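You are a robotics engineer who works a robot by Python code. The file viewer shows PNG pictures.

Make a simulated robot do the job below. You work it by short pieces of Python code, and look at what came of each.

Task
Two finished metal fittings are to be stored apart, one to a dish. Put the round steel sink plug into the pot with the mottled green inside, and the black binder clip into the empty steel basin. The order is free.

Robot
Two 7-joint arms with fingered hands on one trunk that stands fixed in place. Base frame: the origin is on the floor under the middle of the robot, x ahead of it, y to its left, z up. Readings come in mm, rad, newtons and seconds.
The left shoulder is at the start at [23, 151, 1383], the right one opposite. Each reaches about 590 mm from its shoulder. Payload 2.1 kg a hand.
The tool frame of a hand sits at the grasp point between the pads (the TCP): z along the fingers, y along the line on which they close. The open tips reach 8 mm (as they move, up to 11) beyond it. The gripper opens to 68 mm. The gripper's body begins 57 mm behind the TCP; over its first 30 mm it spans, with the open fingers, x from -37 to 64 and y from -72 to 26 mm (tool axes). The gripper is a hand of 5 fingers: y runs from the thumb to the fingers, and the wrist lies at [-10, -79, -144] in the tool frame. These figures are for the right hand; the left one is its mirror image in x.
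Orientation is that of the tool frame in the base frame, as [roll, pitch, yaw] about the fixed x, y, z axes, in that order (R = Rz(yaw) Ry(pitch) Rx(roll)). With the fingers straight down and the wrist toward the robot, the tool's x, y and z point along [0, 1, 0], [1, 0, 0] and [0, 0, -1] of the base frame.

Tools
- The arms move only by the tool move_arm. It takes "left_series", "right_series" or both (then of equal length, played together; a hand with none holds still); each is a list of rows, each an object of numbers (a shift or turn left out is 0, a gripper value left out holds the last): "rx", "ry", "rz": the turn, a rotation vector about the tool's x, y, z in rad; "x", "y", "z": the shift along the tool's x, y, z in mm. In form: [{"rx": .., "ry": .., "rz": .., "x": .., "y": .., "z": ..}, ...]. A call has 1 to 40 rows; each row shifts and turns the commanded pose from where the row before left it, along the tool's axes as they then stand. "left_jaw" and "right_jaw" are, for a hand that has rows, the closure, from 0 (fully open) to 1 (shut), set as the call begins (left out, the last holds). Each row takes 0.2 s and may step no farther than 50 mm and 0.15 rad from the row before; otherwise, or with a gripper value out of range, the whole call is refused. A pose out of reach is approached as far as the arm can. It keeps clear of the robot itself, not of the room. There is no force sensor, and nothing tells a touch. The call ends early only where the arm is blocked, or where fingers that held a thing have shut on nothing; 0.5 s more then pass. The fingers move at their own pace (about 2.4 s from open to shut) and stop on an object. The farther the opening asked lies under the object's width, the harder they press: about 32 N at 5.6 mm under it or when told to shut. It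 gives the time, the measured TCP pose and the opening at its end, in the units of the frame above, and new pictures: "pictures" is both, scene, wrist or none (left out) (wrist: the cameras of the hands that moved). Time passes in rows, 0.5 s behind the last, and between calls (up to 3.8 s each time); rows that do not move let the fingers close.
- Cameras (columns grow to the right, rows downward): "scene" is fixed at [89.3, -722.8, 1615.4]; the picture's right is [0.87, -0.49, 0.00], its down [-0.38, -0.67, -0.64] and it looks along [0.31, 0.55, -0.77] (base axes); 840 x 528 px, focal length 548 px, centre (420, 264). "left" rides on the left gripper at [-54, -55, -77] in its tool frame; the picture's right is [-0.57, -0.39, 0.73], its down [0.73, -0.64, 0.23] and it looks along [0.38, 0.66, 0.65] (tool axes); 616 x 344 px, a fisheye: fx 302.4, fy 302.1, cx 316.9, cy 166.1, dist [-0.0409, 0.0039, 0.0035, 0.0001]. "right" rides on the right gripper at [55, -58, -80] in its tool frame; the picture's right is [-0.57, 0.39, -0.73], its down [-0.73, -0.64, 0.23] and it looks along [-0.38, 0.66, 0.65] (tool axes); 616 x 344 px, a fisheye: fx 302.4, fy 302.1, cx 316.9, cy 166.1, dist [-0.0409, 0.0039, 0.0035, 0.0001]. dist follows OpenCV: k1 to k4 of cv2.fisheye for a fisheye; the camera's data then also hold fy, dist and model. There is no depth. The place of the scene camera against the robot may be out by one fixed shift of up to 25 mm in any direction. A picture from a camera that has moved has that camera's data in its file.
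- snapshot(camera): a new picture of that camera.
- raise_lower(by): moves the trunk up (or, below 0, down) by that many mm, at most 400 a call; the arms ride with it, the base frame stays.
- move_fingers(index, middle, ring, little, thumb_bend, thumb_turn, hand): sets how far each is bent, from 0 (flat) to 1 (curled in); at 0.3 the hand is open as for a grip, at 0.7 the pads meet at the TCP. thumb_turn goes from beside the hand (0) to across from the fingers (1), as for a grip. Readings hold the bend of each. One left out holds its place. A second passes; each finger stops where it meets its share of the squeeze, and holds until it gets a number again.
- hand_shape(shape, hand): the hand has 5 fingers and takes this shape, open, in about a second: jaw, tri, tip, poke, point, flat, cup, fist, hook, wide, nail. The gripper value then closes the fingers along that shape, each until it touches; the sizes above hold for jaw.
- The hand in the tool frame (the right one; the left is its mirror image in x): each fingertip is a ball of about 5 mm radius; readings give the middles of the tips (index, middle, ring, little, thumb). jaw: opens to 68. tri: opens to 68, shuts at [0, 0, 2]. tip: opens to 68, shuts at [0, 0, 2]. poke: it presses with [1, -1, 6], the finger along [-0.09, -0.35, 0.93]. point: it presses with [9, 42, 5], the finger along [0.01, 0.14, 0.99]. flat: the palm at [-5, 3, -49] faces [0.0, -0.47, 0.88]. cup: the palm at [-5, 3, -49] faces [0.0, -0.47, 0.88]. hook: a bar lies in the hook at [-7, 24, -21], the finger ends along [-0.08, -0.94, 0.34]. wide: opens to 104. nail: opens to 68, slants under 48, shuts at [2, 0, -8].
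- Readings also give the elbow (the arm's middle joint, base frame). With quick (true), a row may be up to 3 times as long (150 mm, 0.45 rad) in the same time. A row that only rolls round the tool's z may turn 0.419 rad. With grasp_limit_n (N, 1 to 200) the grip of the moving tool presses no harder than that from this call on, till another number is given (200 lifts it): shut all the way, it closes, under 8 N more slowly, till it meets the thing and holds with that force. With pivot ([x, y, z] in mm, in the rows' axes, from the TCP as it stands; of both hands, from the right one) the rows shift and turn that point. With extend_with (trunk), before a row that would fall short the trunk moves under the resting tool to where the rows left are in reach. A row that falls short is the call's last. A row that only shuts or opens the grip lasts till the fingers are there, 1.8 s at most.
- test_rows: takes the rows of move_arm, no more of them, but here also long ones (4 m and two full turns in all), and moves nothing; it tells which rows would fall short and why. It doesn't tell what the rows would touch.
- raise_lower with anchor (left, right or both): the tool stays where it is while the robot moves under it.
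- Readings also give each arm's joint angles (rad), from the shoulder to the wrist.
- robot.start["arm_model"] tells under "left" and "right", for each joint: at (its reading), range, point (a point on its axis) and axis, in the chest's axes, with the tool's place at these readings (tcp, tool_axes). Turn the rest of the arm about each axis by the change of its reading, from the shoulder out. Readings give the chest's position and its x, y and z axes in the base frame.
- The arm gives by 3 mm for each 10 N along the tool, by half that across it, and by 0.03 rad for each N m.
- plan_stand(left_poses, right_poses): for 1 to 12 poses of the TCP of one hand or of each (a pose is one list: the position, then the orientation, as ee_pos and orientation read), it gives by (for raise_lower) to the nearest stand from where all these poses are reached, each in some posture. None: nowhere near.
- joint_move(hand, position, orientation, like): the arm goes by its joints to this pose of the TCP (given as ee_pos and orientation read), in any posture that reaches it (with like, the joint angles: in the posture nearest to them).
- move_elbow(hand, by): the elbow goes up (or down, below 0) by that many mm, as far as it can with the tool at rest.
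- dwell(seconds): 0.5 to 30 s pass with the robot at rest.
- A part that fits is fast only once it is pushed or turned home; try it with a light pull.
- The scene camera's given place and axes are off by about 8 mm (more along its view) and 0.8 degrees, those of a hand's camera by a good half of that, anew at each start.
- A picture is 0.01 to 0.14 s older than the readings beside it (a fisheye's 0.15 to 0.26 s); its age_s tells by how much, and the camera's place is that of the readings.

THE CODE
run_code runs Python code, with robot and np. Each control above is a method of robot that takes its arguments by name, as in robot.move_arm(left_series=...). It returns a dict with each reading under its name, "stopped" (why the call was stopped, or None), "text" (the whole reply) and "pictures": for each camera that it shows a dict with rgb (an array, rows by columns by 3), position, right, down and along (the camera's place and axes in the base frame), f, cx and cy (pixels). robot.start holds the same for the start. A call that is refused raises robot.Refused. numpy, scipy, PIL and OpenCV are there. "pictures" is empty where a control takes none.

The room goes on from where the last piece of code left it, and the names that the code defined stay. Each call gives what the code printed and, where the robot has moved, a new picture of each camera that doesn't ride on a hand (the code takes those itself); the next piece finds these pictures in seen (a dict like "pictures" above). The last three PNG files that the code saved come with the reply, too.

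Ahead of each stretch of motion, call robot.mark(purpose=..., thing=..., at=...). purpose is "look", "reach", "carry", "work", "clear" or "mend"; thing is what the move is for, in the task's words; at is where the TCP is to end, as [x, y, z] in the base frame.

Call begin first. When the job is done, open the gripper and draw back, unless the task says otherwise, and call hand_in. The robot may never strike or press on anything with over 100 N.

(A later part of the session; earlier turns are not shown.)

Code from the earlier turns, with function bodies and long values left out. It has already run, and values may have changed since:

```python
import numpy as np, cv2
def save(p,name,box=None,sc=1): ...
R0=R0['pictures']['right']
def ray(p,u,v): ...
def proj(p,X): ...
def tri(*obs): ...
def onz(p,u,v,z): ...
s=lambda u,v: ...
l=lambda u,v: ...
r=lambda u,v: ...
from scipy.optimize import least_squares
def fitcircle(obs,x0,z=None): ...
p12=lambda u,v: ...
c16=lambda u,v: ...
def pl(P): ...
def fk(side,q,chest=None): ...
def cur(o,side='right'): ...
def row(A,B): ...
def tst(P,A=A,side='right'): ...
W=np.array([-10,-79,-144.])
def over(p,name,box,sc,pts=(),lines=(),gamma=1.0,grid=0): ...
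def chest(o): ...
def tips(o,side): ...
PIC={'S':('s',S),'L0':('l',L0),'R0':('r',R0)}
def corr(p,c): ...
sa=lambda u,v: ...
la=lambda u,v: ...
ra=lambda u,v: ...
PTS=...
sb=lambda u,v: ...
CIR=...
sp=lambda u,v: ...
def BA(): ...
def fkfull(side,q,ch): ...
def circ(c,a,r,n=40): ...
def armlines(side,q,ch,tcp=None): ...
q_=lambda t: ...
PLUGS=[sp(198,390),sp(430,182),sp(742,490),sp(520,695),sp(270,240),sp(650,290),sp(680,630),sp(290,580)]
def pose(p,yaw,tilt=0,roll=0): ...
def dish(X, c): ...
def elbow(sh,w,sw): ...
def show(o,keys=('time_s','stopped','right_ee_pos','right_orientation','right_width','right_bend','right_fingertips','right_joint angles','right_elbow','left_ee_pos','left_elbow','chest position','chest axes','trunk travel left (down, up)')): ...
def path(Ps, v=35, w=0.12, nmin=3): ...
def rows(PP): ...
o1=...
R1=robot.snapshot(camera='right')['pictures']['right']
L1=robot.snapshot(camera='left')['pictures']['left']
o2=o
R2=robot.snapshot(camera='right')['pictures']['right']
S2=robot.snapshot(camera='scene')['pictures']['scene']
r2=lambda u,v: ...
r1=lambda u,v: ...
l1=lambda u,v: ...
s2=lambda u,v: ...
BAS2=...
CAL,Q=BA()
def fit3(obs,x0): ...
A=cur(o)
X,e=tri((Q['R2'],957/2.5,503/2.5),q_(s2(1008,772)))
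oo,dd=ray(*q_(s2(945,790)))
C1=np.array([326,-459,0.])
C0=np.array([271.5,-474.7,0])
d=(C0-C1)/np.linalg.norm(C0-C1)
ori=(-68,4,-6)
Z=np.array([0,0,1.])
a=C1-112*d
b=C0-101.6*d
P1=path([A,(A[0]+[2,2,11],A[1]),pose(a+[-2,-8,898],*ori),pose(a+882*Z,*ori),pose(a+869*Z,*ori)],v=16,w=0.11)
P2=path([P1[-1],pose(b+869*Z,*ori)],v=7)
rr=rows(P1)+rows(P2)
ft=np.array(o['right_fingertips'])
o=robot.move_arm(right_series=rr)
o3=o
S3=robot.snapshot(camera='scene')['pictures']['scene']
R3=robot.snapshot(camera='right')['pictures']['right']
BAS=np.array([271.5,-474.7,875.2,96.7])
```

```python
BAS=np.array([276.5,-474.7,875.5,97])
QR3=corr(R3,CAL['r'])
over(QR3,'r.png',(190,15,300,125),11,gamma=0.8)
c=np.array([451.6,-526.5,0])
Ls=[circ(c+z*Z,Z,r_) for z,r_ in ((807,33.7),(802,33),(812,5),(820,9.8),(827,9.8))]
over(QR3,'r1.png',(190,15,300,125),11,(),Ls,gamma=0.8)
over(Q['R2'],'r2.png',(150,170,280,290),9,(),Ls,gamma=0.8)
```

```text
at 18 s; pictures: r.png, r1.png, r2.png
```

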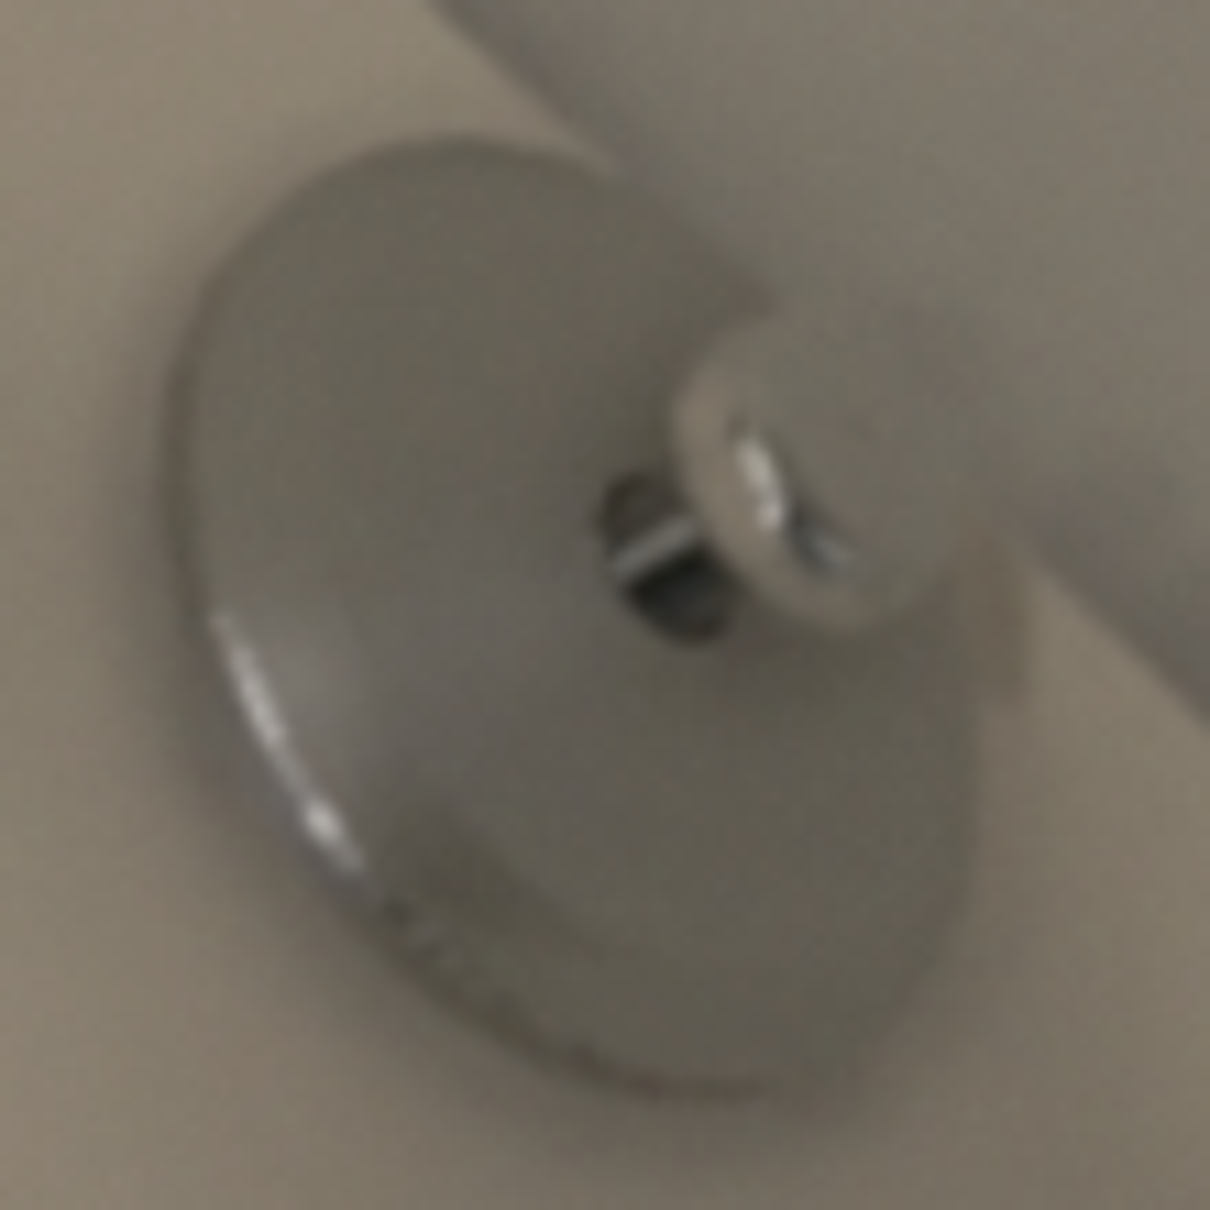

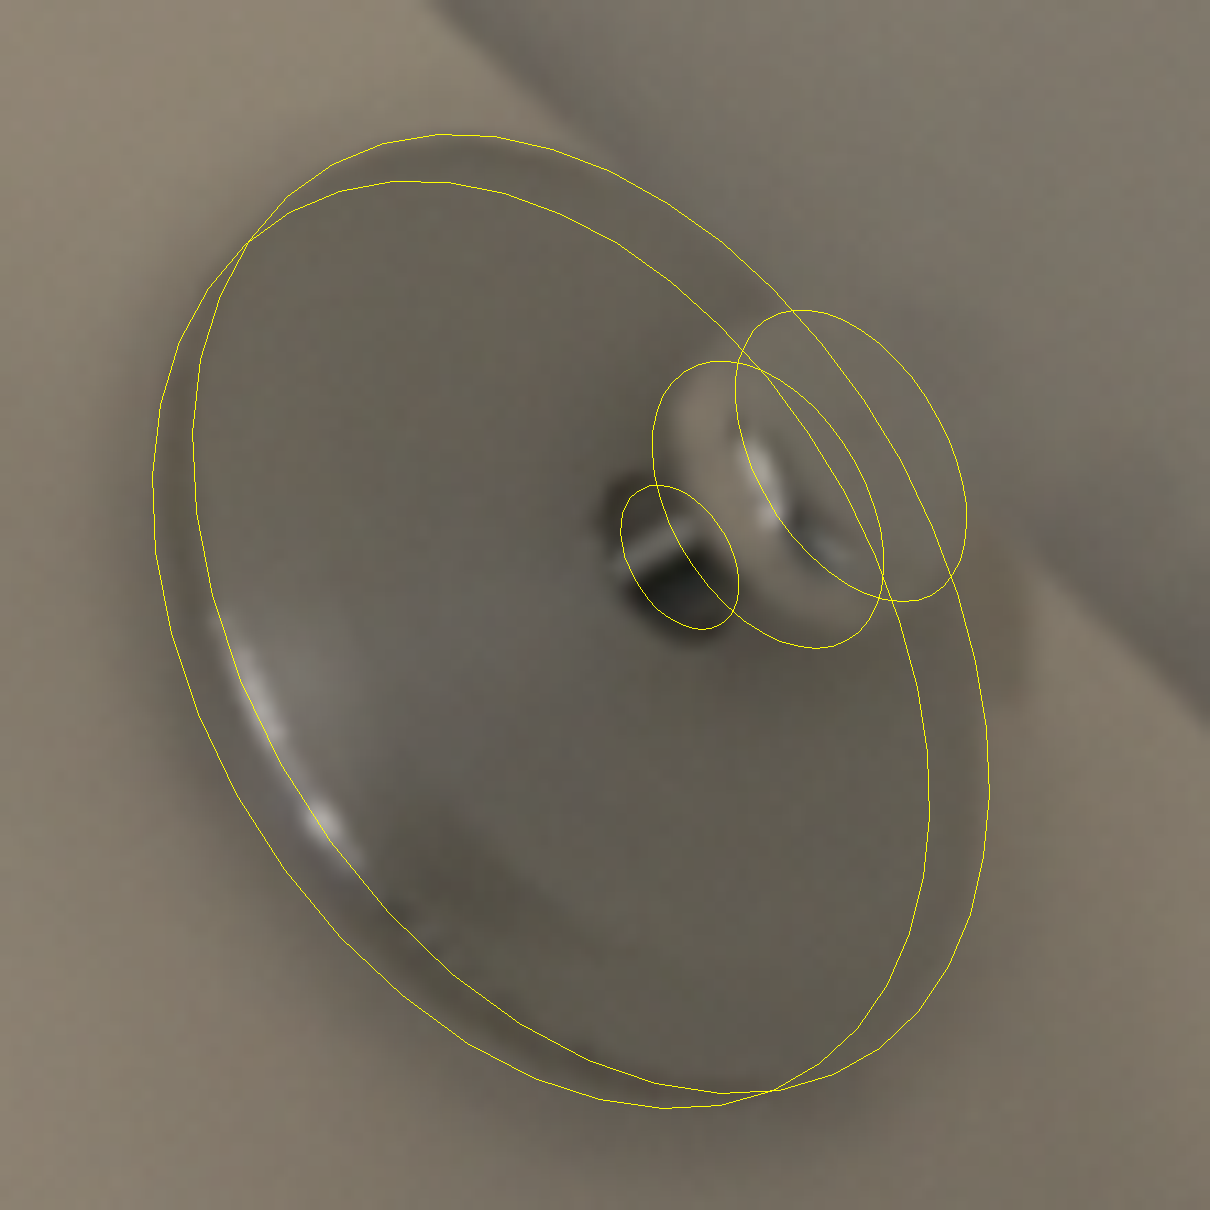

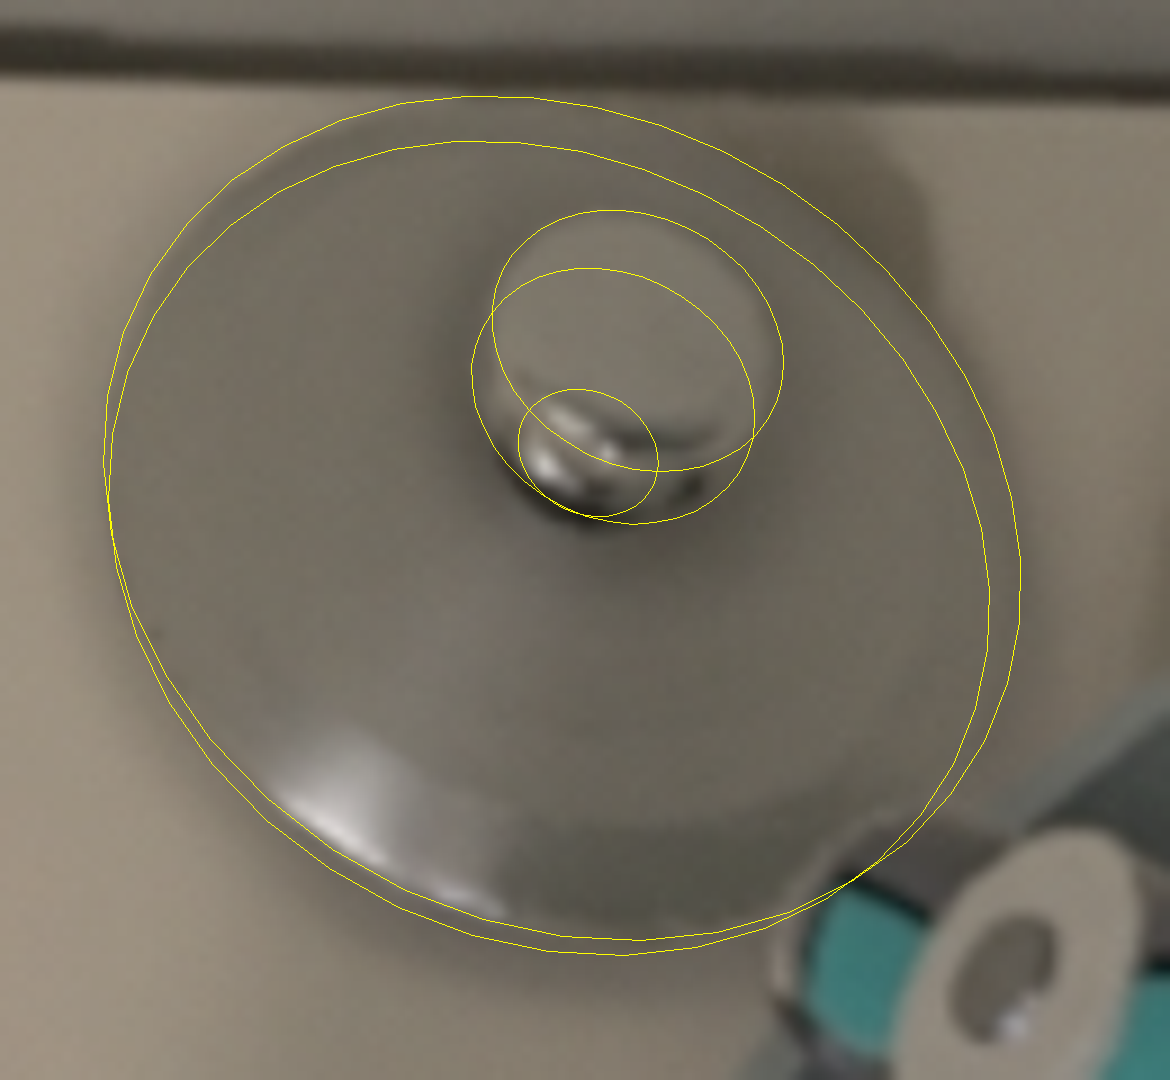

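```python
ax7=np.array([0,0.61,0.79]);ax7/=np.linalg.norm(ax7)
HS=[(2,-20,-60,12),(1,-24,-38,11),(0,-24,-25,8),(0,-23,-12,8),(0,-20,2,6),(-16,17,-24,8),(-29,11,-28,8),(-17,2,-25,7),(-27,0,-30,7),(7,30,-20,8),(-5,34,-22,8),(5,20,3,6),(-6,20,3,6),(55,-62,-85,17),(40,-75,-105,8),(35,-52,-88,8)]
for x in(-27,-11,5):
    for t in np.linspace(0,1,6): HS.append((x,-32+48*t,-83+35*t,12))
for k,r_ in((72,24),(55,29),(40,31),(25,31)):
    for p in circ(W+k*ax7,ax7,r_,16): HS.append((*p,3))
HS.append((*W,42));HS=np.array(HS,float)
def shoulder(o):
    P,RT,p,a=fkfull('right',o['right_joint angles'],chest(o));return p[1]+cur(o)[0]-P,p[3]+cur(o)[0]-P
for o_ in (o1,o2,o3): print(shoulder(o_))
sh=shoulder(o)[0]
def body(P,sw=120):
    X=P[0]+HS[:,:3]@P[1].T;w=P[0]+P[1]@W;e=elbow(sh,w,sw)
    F=w+(e-w)*np.linspace(0.15,1,12)[:,None]
    return np.vstack([X,F]),np.r_[HS[:,3],np.full(12,37.)],np.linalg.norm(w-sh)
def clr(P,c,sw=120):
    X,r_,D=body(P,sw);k=dish(X,c)-r_;return round(k.min(),1),int(k.argmin()),round(D,1)
for tilt in (8,12,16,20):
  for roll in (0,10,15,20,25,30,35):
    out=[(clr(pose([451.6,-526.5,823],yaw,tilt,roll),BAS),yaw) for yaw in range(-130,-20,2)]
    out=[x for x in out if x[0][2]<=418]
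    print(tilt,roll,max(out) if out else None)
```

```text
(array([  35.25838509, -152.11548054, 1179.23257828]), array([ 155.34163072, -328.68181898, 1231.65694464]))
(array([  63.90010907, -153.43540993,  927.21900231]), array([ 149.06780684, -345.23672793,  992.80909979]))
(array([  65.27413916, -152.0251037 ,  928.15335164]), array([ 139.45588105, -344.66294307, 1003.84876828]))
8 0 None
8 10 None
8 15 None
8 20 None
8 25 None
8 30 ((np.float64(5.0), 56, np.float64(418.0)), -98)
8 35 ((np.float64(7.2), 55, np.float64(417.6)), -108)
12 0 None
12 10 None
12 15 None
12 20 None
12 25 ((np.float64(7.0), 56, np.float64(417.8)), -92)
12 30 ((np.float64(9.3), 56, np.float64(417.7)), -102)
12 35 ((np.float64(10.5), 55, np.float64(417.8)), -110)
16 0 None
16 10 None
16 15 ((np.float64(6.4), 57, np.float64(417.3)), -76)
16 20 ((np.float64(9.6), 56, np.float64(418.0)), -88)
16 25 ((np.float64(8.6), 56, np.float64(417.0)), -96)
16 30 ((np.float64(10.5), 55, np.float64(417.3)), -104)
16 35 ((np.float64(12.3), 55, np.float64(416.4)), -110)
20 0 ((np.float64(9.1), 58, np.float64(417.2)), -60)
20 10 ((np.float64(9.5), 57, np.float64(417.4)), -76)
20 15 ((np.float64(11.3), 57, np.float64(417.2)), -84)
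20 20 ((np.float64(11.0), 56, np.float64(417.5)), -92)
20 25 ((np.float64(11.6), 55, np.float64(416.0)), -98)
20 30 ((np.float64(14.1), 55, np.float64(418.0)), -106)
20 35 ((np.float64(13.4), 54, np.float64(415.3)), -110)
at 18 s; pictures: none, as the robot has not moved
```

```python
from scipy.optimize import minimize
POT=np.array([603.8,-165.8,881.8,75.2])
def potd(X):
    r=np.linalg.norm(X[:,:2]-POT[:2],axis=1);z=X[:,2];rw=np.interp(z,[801,865,882],[68,70,74.5])
    return np.hypot(r-rw,np.maximum(z-POT[2],0))-1.5
def bestplace(G,marg=7,tiltmax=15,floor=805,plugc=None):
    pc=np.array([451.6,-526.5,0]) 
    rim=(circ(pc+802*Z,Z,33.7,24)-G[0])@G[1];nz=G[1].T@Z
    if plugc is not None: rim,nz=plugc
    def parts(x):
        P=pose(x[:3],*x[3:]);X,r_,D=body(P);R_=P[0]+rim@P[1].T
        return potd(X)-r_,D,R_,np.degrees(np.arccos(min(1,(P[1]@nz)[2])))
    def con(x):
        c,D,R_,tl_=parts(x);return np.r_[c-marg,417-D,68-marg-np.linalg.norm(R_[:,:2]-POT[:2],axis=1),R_[:,2]-floor,tiltmax-tl_]
    res=[]
    for x0 in([590,-165,860,-50,13,30],[590,-165,860,-20,15,10]):
        R=minimize(lambda x:parts(x)[2][:,2].mean(),x0,constraints={'type':'ineq','fun':con},method='SLSQP',options={'maxiter':200})
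        c,D,R_,tl_=parts(R.x);res.append((R.x.round(1),round(R.fun,1),round(R_[:,2].min(),1),round(tl_,1),round(c.min(),1),int(c.argmin()),round(D)))
    return res
for ori in ((-102,13,30),(-88,16,20),(-60,20,0)):
    G=pose([451.6,-526.5,822.5],*ori)
    for tm in (3,15): print(ori,tm,bestplace(G,tiltmax=tm))
```

```text
(-102, 13, 30) 3 [(array([ 598. , -138.7,  847.4,  -15.6,   11.1,   27.6]), np.float64(827.0), np.float64(825.2), np.float64(3.0), np.float64(7.0), 41, 417), (array([ 604.1, -138. ,  847.4,  -28.4,   11.1,   27.6]), np.float64(827.0), np.float64(825.2), np.float64(3.0), np.float64(7.0), 16, 415)]
(-102, 13, 30) 15 [(array([ 587.9, -142.9,  834.4,  -15.9,    8.1,   15.6]), np.float64(815.0), np.float64(805.9), np.float64(15.0), np.float64(7.0), 17, 417), (array([ 587.9, -142.9,  834.4,  -15.9,    8.1,   15.6]), np.float64(815.0), np.float64(805.9), np.float64(15.0), np.float64(7.0), 16, 417)]
(-88, 16, 20) 3 [(array([ 591.9, -140.8,  840.3,   -6. ,   13.9,   17.8]), np.float64(819.9), np.float64(818.1), np.float64(3.0), np.float64(7.0), 16, 415), (array([ 5.147e+02, -9.900e+01,  8.413e+02,  2.950e+01,  3.100e+01,
        4.000e-01]), np.float64(822.6), np.float64(809.2), np.float64(23.3), np.float64(7.0), 21, 332)]
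(-88, 16, 20) 15 [(array([ 589.2, -143.2,  831.4,   -8.8,   10.7,   10.3]), np.float64(811.5), np.float64(805.0), np.float64(10.8), np.float64(7.0), 42, 417), (array([ 589.2, -143.2,  831.4,   -8.8,   10.7,   10.3]), np.float64(811.5), np.float64(805.0), np.float64(10.8), np.float64(7.0), 16, 417)]
(-60, 20, 0) 3 [(array([ 5.910e+02, -1.567e+02,  8.316e+02,  4.000e-01,  1.700e+01,
       -3.000e-01]), np.float64(811.2), np.float64(809.4), np.float64(3.0), np.float64(7.0), 43, 409), (array([ 5.944e+02, -1.532e+02,  8.316e+02, -1.720e+01,  1.700e+01,
       -3.000e-01]), np.float64(811.2), np.float64(809.4), np.float64(3.0), np.float64(7.0), 44, 415)]
(-60, 20, 0) 15 [(array([ 5.882e+02, -1.573e+02,  8.288e+02,  2.600e+00,  1.420e+01,
       -4.000e-01]), np.float64(808.5), np.float64(805.0), np.float64(5.8), np.float64(7.0), 44, 412), (array([ 5.912e+02, -1.533e+02,  8.288e+02, -1.370e+01,  1.420e+01,
       -4.000e-01]), np.float64(808.5), np.float64(805.0), np.float64(5.8), np.float64(7.0), 28, 416)]
at 18 s; pictures: none, as the robot has not moved
```

```python
A=cur(o);GO=(-88,16,20)
PP=path([A,(A[0]+[16,4,3],A[1]),pose([425,-470,875],-78,10,6),pose([450,-520,856],*GO),pose([451.6,-526,842],*GO),pose([451.6,-526.5,828],*GO)],v=16,w=0.1)
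for P in PP: print(P[0].round(),clr(P,BAS))
rr=rows(PP);t=robot.test_rows(right_series=rr)['text'];print(t)
if 'fall short' not in t and min(clr(P,BAS)[0] for P in PP[3:])>8:
    robot.mark(purpose='reach',thing='round steel sink plug',at=[451.6,-526.5,823.5])
    o=robot.move_arm(right_series=rr,right_jaw=0.47);show(o);o4=o
    S4=robot.snapshot(camera='scene')['pictures']['scene'];R4=robot.snapshot(camera='right')['pictures']['right']
    over(corr(S4,CAL['s']),'s.png',(440,300,620,480),7,tips(o,'right'),[circ(BAS[:3],[0,0,1],97)],gamma=0.7)
    over(corr(R4,CAL['r']),'r.png',(160,110,420,344),5,np.vstack([tips(o,'right')]),Ls,gamma=0.8)
    print(tips(o,'right'))
```

```text
[ 372. -447.  869.] (np.float64(-5.9), 12, np.float64(356.5))
[ 375. -445.  870.] (np.float64(-2.1), 12, np.float64(358.8))
[ 384. -443.  871.] (np.float64(6.7), 12, np.float64(364.7))
[ 396. -445.  873.] (np.float64(18.3), 12, np.float64(371.3))
[ 411. -455.  874.] (np.float64(21.7), 6, np.float64(380.9))
[ 423. -467.  875.] (np.float64(25.3), 6, np.float64(390.3))
[ 432. -480.  874.] (np.float64(28.7), 8, np.float64(397.3))
[ 440. -496.  870.] (np.float64(31.8), 8, np.float64(405.1))
[ 447. -511.  863.] (np.float64(35.7), 19, np.float64(411.6))
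[ 450. -521.  854.] (np.float64(28.6), 18, np.float64(414.9))
[ 452. -526.  841.] (np.float64(20.1), 16, np.float64(418.1))
[ 452. -526.  832.] (np.float64(14.6), 16, np.float64(418.0))
[ 452. -526.  828.] (np.float64(12.1), 57, np.float64(418.0))
every row is in reach
right fingertips at the last pose, as now bent (base frame): [[459.0, -552.0, 833.0], [448.0, -554.0, 829.0], [424.0, -515.0, 852.0], [415.0, -515.0, 853.0], [451.0, -501.0, 817.0]]
time_s 21.3
stopped None
right_ee_pos [451.3, -529.6, 824.9]
right_orientation [2.848, -0.331, 0.135]
right_width 35.0
right_bend [0.49, 0.49, 0.95, 0.96, 0.49, 1.0]
right_fingertips [[6.0, 22.8, 1.9], [-6.1, 21.5, 3.1], [-16.3, -5.0, -36.7], [-24.3, -5.2, -40.4], [0.2, -22.8, 1.9]]
right_joint angles [-1.103, 2.278, 0.663, 0.539, 1.365, -0.787, 1.593]
right_elbow [216.9, -307.6, 954.1]
left_ee_pos [300.9, 71.7, 738.5]
left_elbow [103.5, 108.6, 717.3]
chest position [46.4, -1.4, 932.7]
chest axes [[0.9813, 0.0004, -0.1925], [0.0, 1.0, 0.0021], [0.1925, -0.002, 0.9813]]
trunk travel left (down, up) [-171.0, 732.0]
[[ 458.39489557 -551.21601584  831.36995487]
 [ 447.4261411  -551.80052026  825.99549862]
 [ 423.1045636  -517.88143388  851.45696847]
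 [ 414.31588499 -517.80138028  852.15174874]
 [ 451.33457224 -508.12540707  817.00502291]]
at 21 s; pictures: scene, s.png, r.png
```

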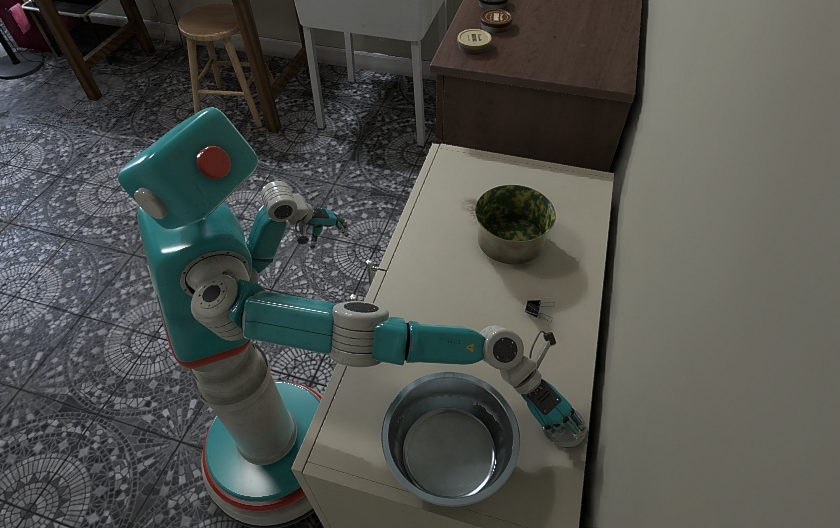

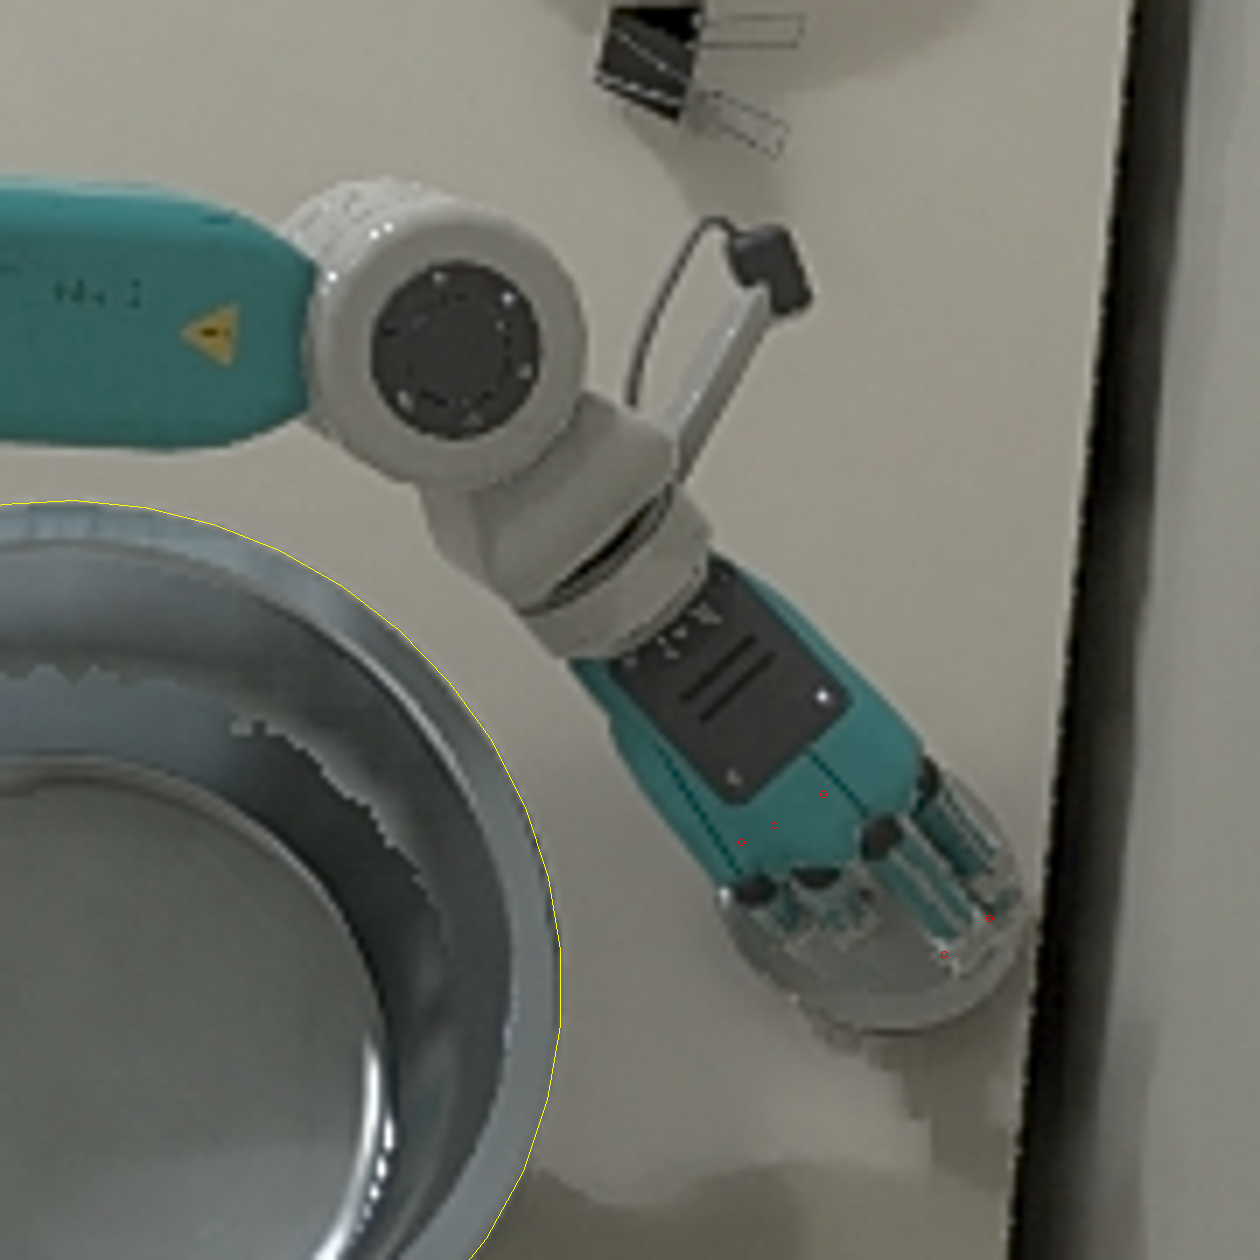

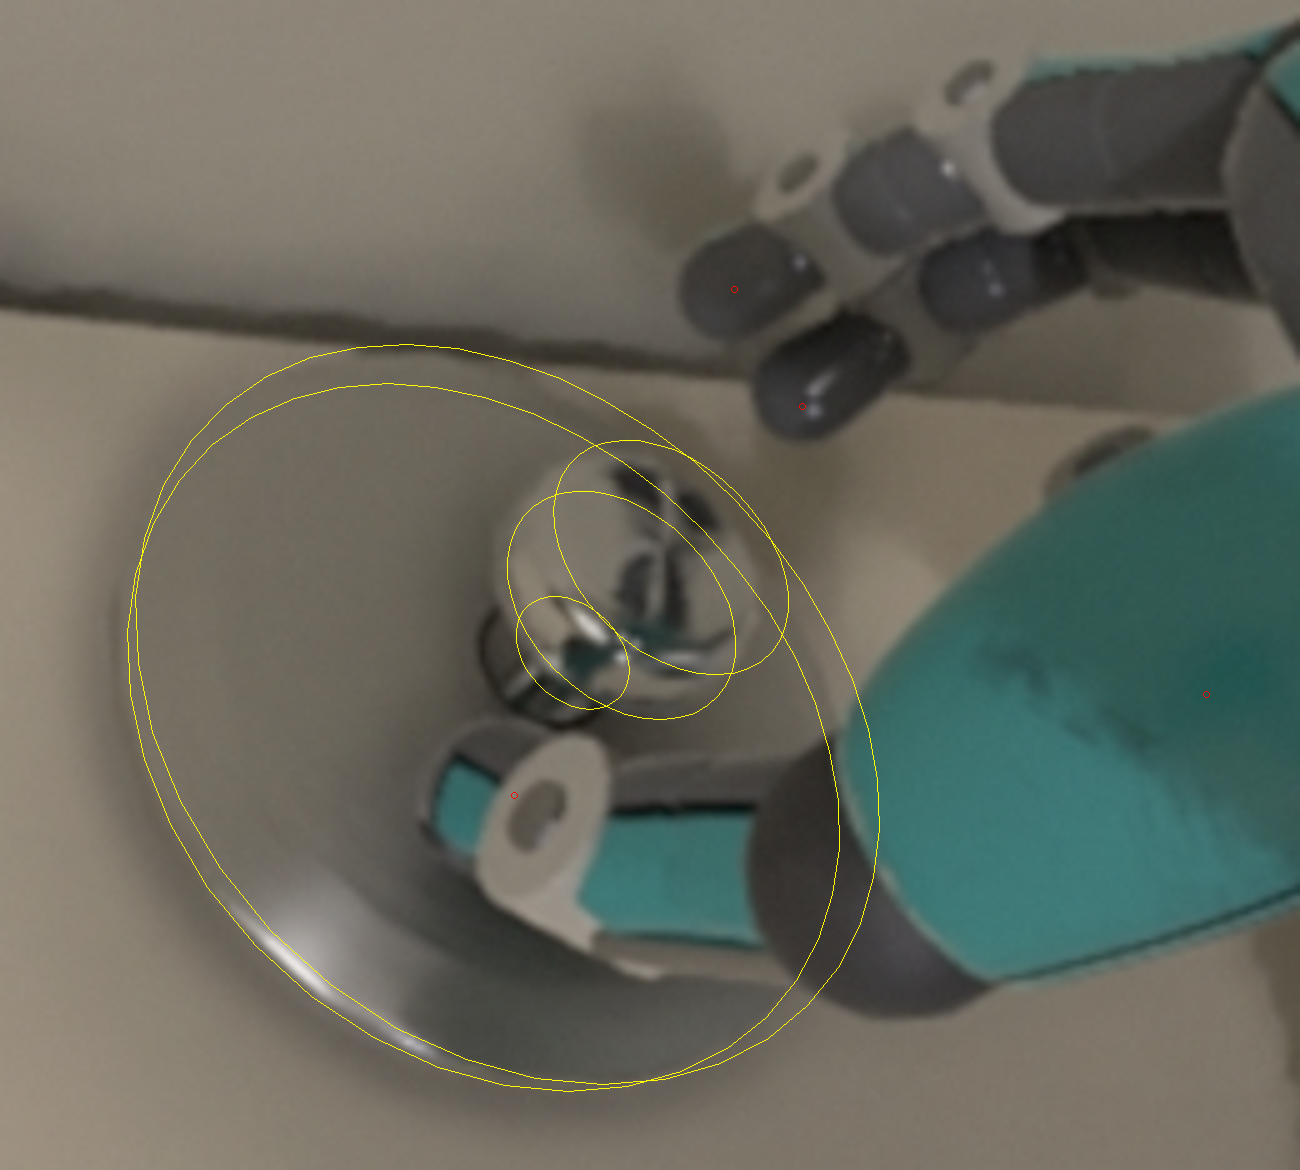

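```python
A=cur(o)
rr=[row(A,(A[0]+[0.7,2.3,-2.5],A[1]))]+[dict(x=0)]*3
o=robot.move_arm(right_series=rr,right_jaw=1.0,grasp_limit_n=10);show(o);o5=o
S5=robot.snapshot(camera='scene')['pictures']['scene'];R5=robot.snapshot(camera='right')['pictures']['right']
over(corr(R5,CAL['r']),'r.png',(160,110,420,344),5,np.vstack([tips(o,'right')]),Ls,gamma=0.8)
print(tips(o,'right'))
```

```text
time_s 22.6
stopped None
right_ee_pos [453.0, -525.5, 823.2]
right_orientation [2.848, -0.331, 0.135]
right_width 15.6
right_bend [0.61, 0.6, 0.96, 0.97, 0.61, 1.0]
right_fingertips [[6.1, 13.1, 1.8], [-5.1, 12.1, 2.5], [-15.1, -4.9, -37.8], [-23.4, -4.9, -40.8], [0.3, -13.0, 3.1]]
right_joint angles [-1.1, 2.276, 0.656, 0.56, 1.353, -0.789, 1.62]
right_elbow [216.9, -307.6, 954.1]
left_ee_pos [300.9, 71.7, 738.6]
left_elbow [103.5, 108.6, 717.3]
chest position [46.4, -1.4, 932.7]
chest axes [[0.9813, 0.0004, -0.1925], [0.0, 1.0, 0.0021], [0.1925, -0.002, 0.9813]]
trunk travel left (down, up) [-171.0, 732.0]
[[ 459.80820345 -537.75555423  827.1382428 ]
 [ 449.51994106 -538.3914048   822.59100726]
 [ 425.55074102 -513.45542814  851.17009958]
 [ 416.73109725 -513.77721554  851.18844436]
 [ 453.8941727  -513.72590802  816.93332518]]
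at 23 s; pictures: scene, r.png
```

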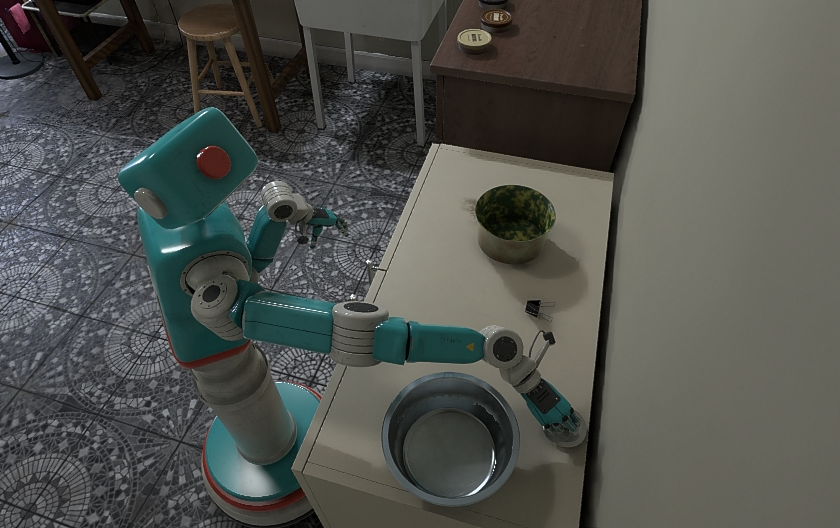

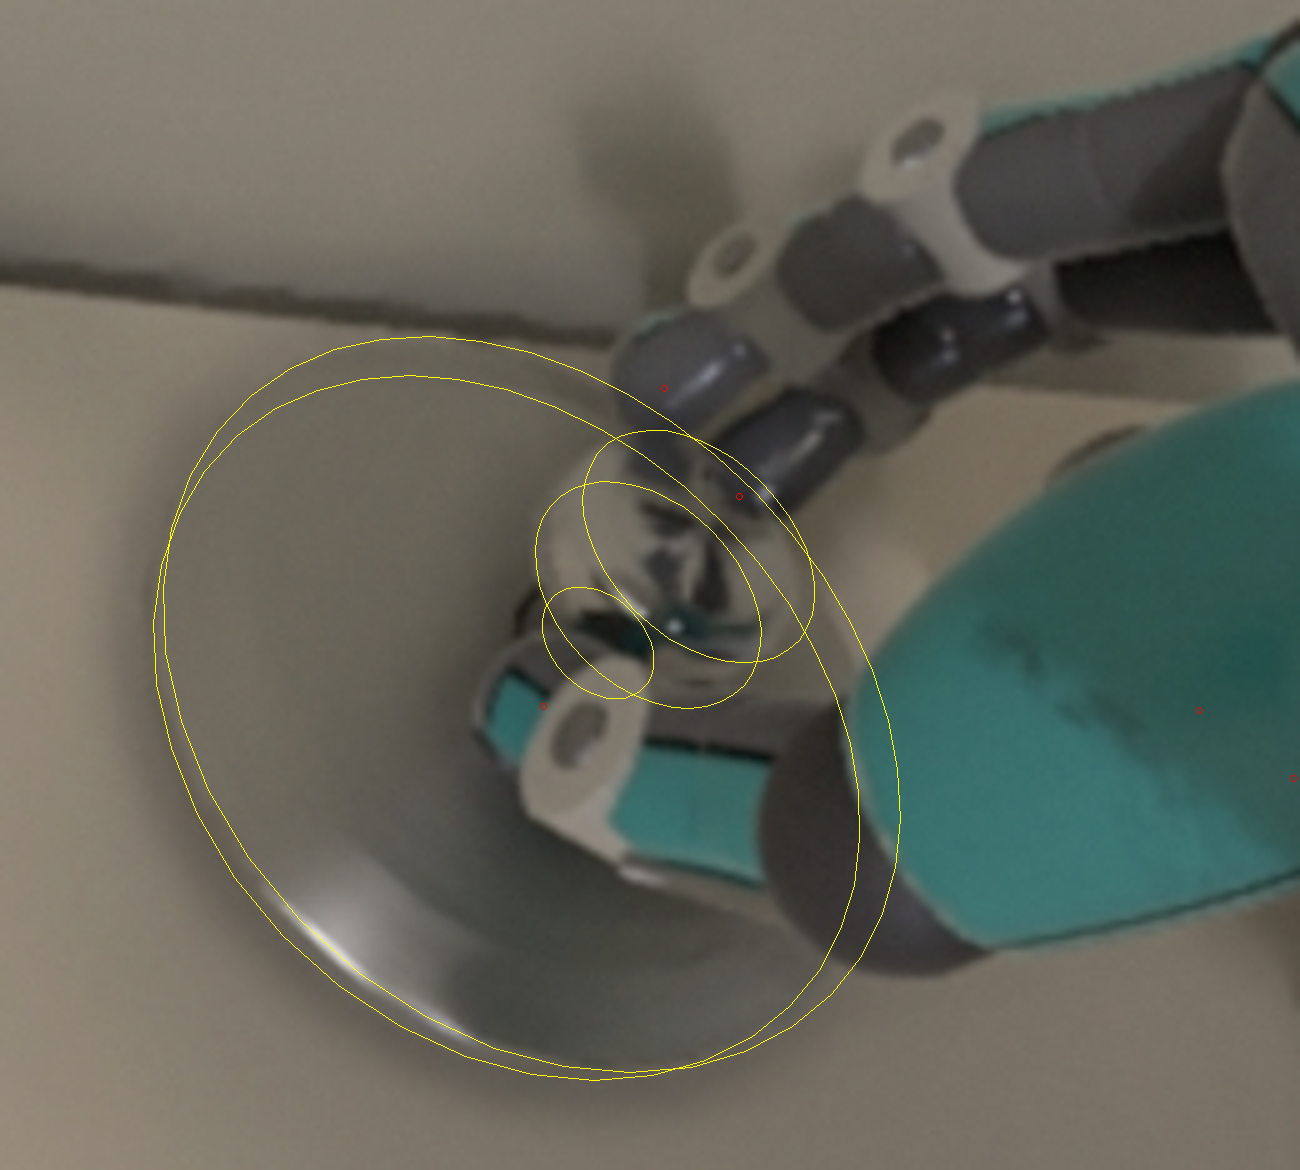

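```python
A=cur(o);G=A
robot.mark(purpose='carry',thing='round steel sink plug',at=[590,-145,830])
PP=path([A,(A[0]+[-1,1,12],A[1]),(A[0]+[-4,10,35],A[1])],v=9)
o=robot.move_arm(right_series=rows(PP));show(o);o6=o
S6=robot.snapshot(camera='scene')['pictures']['scene'];R6=robot.snapshot(camera='right')['pictures']['right']
A=cur(o);Lh=[(L-G[0])@G[1] for L in Ls]
over(corr(R6,CAL['r']),'r.png',(160,110,420,344),5,np.vstack([tips(o,'right')]),[A[0]+L@A[1].T for L in Lh],gamma=0.8)
over(corr(S6,CAL['s']),'s.png',(440,280,620,460),7,tips(o,'right'),[A[0]+Lh[0]@A[1].T],gamma=0.7)
```

```text
time_s 24.8
stopped None
right_ee_pos [447.7, -513.3, 859.7]
right_orientation [2.848, -0.331, 0.135]
right_width 14.8
right_bend [0.62, 0.61, 1.0, 1.0, 0.62, 1.0]
right_fingertips [[6.5, 12.2, 2.4], [-6.0, 12.1, 3.1], [-16.5, -5.2, -42.1], [-24.2, -5.2, -46.5], [0.0, -12.0, 1.5]]
right_joint angles [-0.866, 2.222, 0.595, 0.787, 1.244, -0.915, 1.677]
right_elbow [195.3, -316.1, 981.4]
left_ee_pos [300.9, 71.7, 738.6]
left_elbow [103.5, 108.6, 717.3]
chest position [46.3, -1.5, 932.7]
chest axes [[0.9813, 0.0004, -0.1924], [0.0, 1.0, 0.0022], [0.1924, -0.0021, 0.9813]]
trunk travel left (down, up) [-171.0, 732.0]
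at 25 s; pictures: scene, r.png, s.png
```

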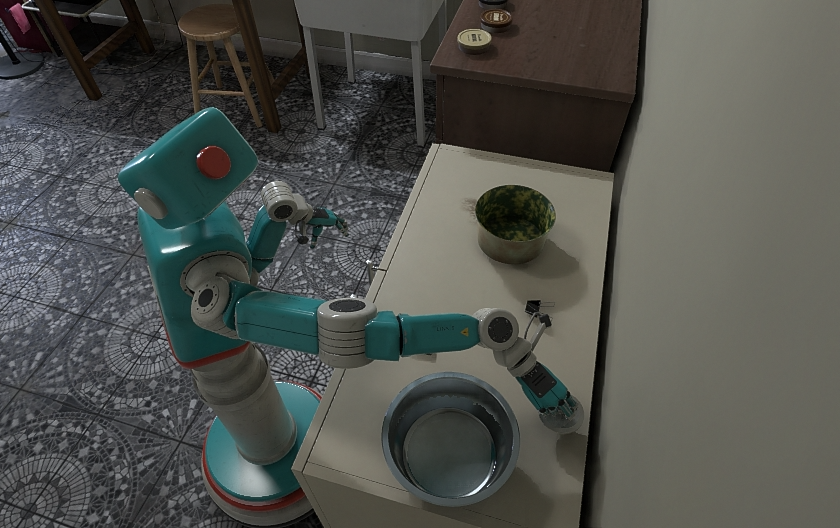

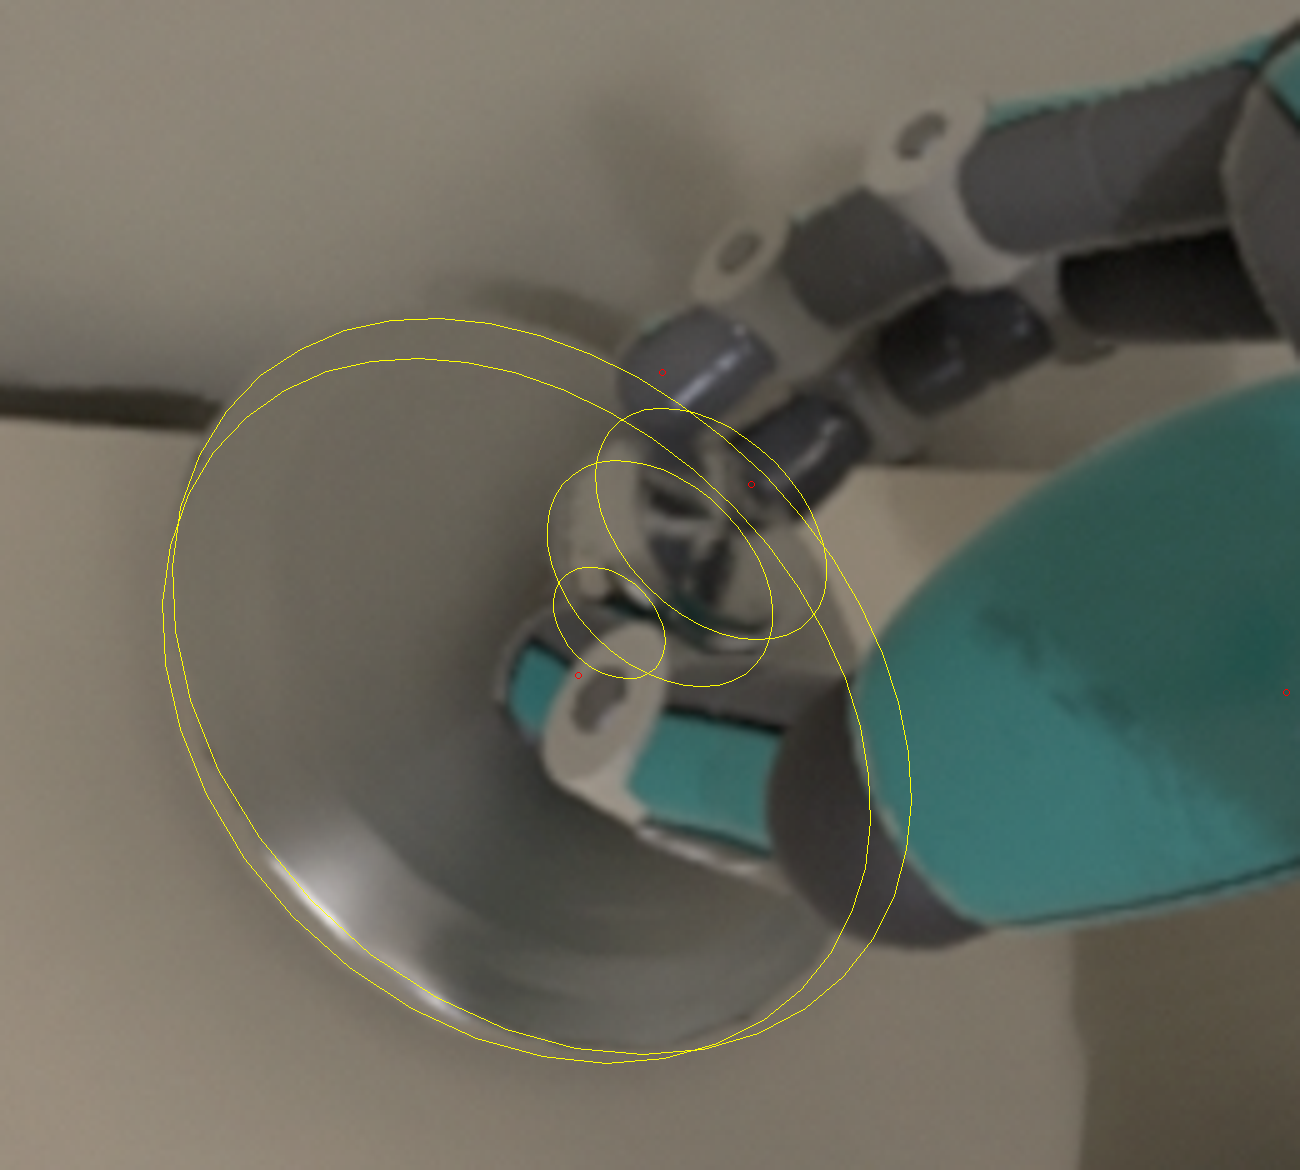

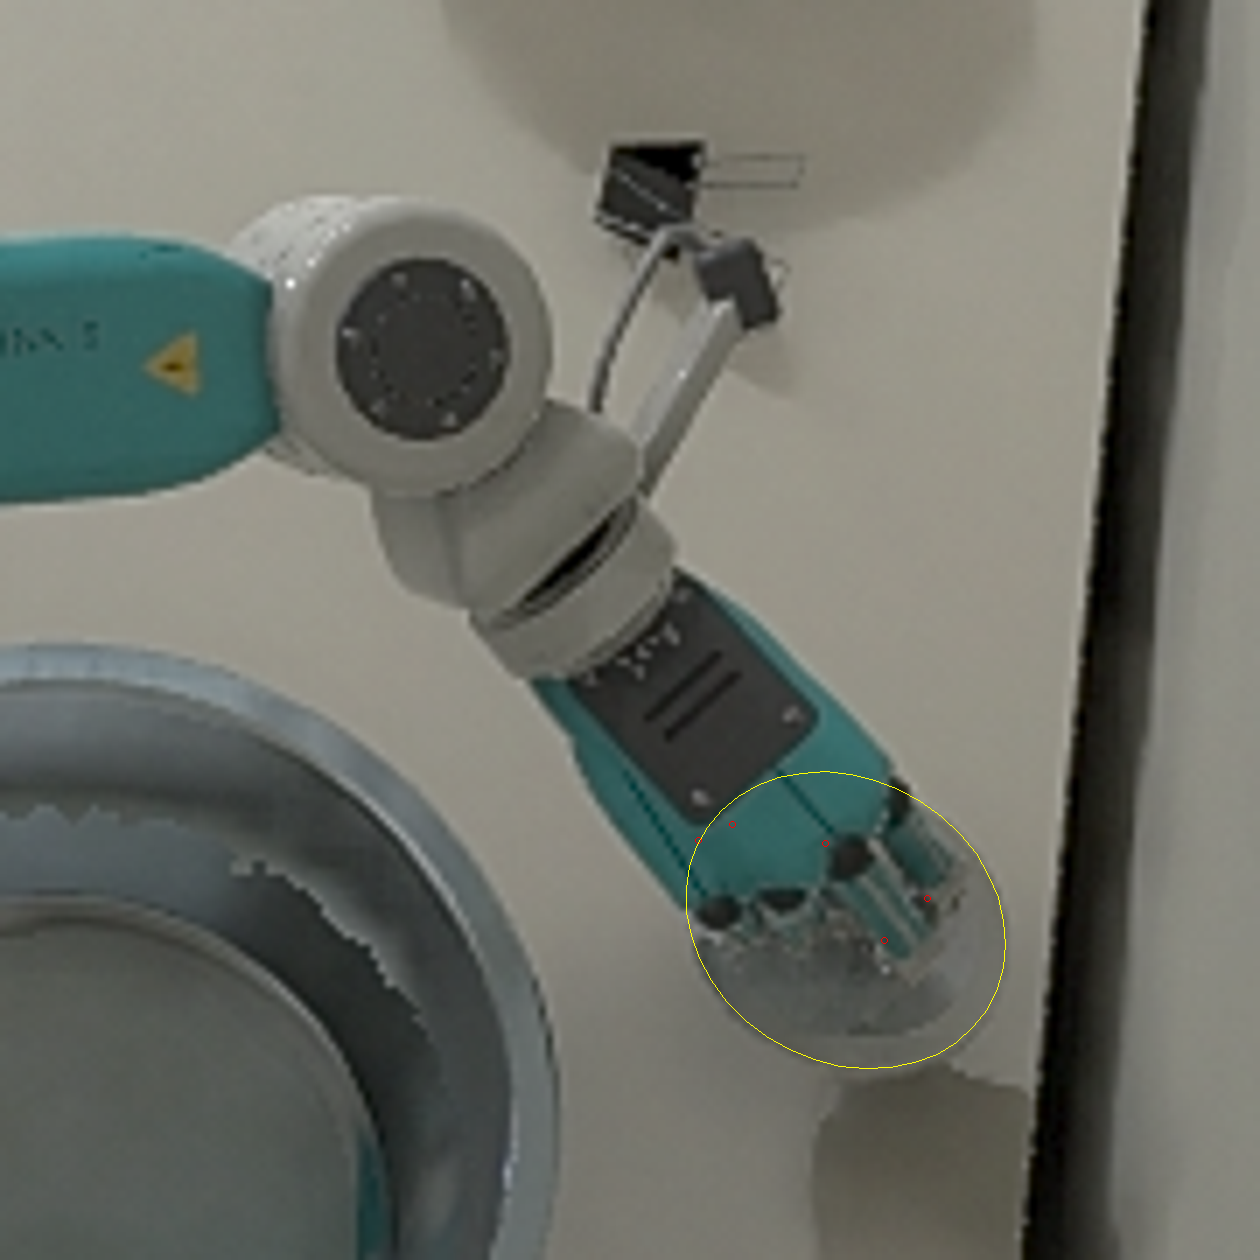

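```python
A=cur(o)
PP=path([A,pose([490,-420,905],-68,17,20),pose([552,-280,922],-38,18,18),pose([588,-152,918],-12,18,16)],v=26,w=0.09)
rimh=(circ(np.array([452.3,-526.5,802]),Z,33.7,24)-G[0])@G[1]
for P in PP: print(P[0].round(),clr(P,BAS),clr(P,POT),potd(P[0]+rimh@P[1].T).min().round())
rr=rows(PP);t=robot.test_rows(right_series=rr)['text'];print(t)
if 'fall short' not in t:
    o=robot.move_arm(right_series=rr);show(o);o7=o
    S7=robot.snapshot(camera='scene')['pictures']['scene'];R7=robot.snapshot(camera='right')['pictures']['right']
    A=cur(o);PL_=[circ(POT[:3],Z,POT[3],100),circ([*POT[:2],804],Z,68,100)]
    over(corr(R7,CAL['r']),'r.png',(0,0,616,344),2.5,np.vstack([tips(o,'right')]),[A[0]+Lh[0]@A[1].T]+PL_,gamma=0.8)
    over(corr(S7,CAL['s']),'s.png',(400,90,600,290),6,tips(o,'right'),[A[0]+Lh[0]@A[1].T]+PL_,gamma=0.7)
```

```text
[ 448. -513.  860.] (np.float64(30.6), 19, np.float64(408.8)) (np.float64(208.4), 13, np.float64(408.8)) 278.0
[ 449. -510.  862.] (np.float64(32.6), 19, np.float64(407.5)) (np.float64(205.8), 13, np.float64(407.5)) 274.0
[ 452. -503.  866.] (np.float64(37.3), 19, np.float64(404.8)) (np.float64(200.2), 13, np.float64(404.8)) 266.0
[ 458. -492.  873.] (np.float64(44.6), 8, np.float64(400.9)) (np.float64(191.7), 13, np.float64(400.9)) 254.0
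[ 465. -476.  882.] (np.float64(53.6), 8, np.float64(396.3)) (np.float64(181.1), 13, np.float64(396.3)) 237.0
[ 473. -457.  893.] (np.float64(66.7), 8, np.float64(391.3)) (np.float64(168.7), 13, np.float64(391.3)) 214.0
[ 483. -435.  901.] (np.float64(82.2), 6, np.float64(386.7)) (np.float64(156.0), 13, np.float64(386.7)) 187.0
[ 494. -412.  907.] (np.float64(98.1), 6, np.float64(383.1)) (np.float64(143.5), 13, np.float64(383.1)) 162.0
[ 504. -389.  911.] (np.float64(116.0), 18, np.float64(381.2)) (np.float64(132.1), 13, np.float64(381.2)) 136.0
[ 516. -365.  915.] (np.float64(126.1), 109, np.float64(381.0)) (np.float64(122.5), 13, np.float64(381.0)) 111.0
[ 527. -342.  918.] (np.float64(132.5), 110, np.float64(381.9)) (np.float64(106.2), 4, np.float64(381.9)) 85.0
[ 537. -318.  921.] (np.float64(138.0), 111, np.float64(383.8)) (np.float64(83.3), 4, np.float64(383.8)) 60.0
[ 547. -293.  922.] (np.float64(142.8), 112, np.float64(386.0)) (np.float64(61.6), 4, np.float64(386.0)) 36.0
[ 556. -269.  922.] (np.float64(146.9), 113, np.float64(388.3)) (np.float64(42.3), 4, np.float64(388.3)) 18.0
[ 564. -244.  922.] (np.float64(150.9), 114, np.float64(391.4)) (np.float64(28.6), 4, np.float64(391.4)) 16.0
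[ 571. -219.  922.] (np.float64(155.4), 114, np.float64(395.4)) (np.float64(26.9), 4, np.float64(395.4)) 16.0
[ 577. -196.  921.] (np.float64(160.5), 114, np.float64(399.8)) (np.float64(34.4), 4, np.float64(399.8)) 17.0
[ 582. -178.  920.] (np.float64(165.4), 114, np.float64(403.6)) (np.float64(40.6), 4, np.float64(403.6)) 22.0
[ 585. -165.  919.] (np.float64(169.7), 114, np.float64(406.7)) (np.float64(42.2), 4, np.float64(406.7)) 27.0
[ 587. -156.  918.] (np.float64(172.8), 114, np.float64(408.8)) (np.float64(41.3), 4, np.float64(408.8)) 26.0
[ 588. -152.  918.] (np.float64(174.3), 114, np.float64(409.7)) (np.float64(40.4), 4, np.float64(409.7)) 24.0
right hand would fall short: row 16, 17, 18, 19 (row 16: joint 1, 2 at its end (1 is at the shoulder); short by 9.0 mm and 0.017 rad; another posture of the arm reaches the last pose; with extend_with the robot looks for a place from which the rows are in reach)
right fingertips at the last pose, as now bent (base frame): [[600.0, -149.0, 920.0], [600.0, -161.0, 917.0], [566.0, -176.0, 949.0], [564.0, -184.0, 951.0], [577.0, -150.0, 911.0]]
at 25 s; pictures: scene
```

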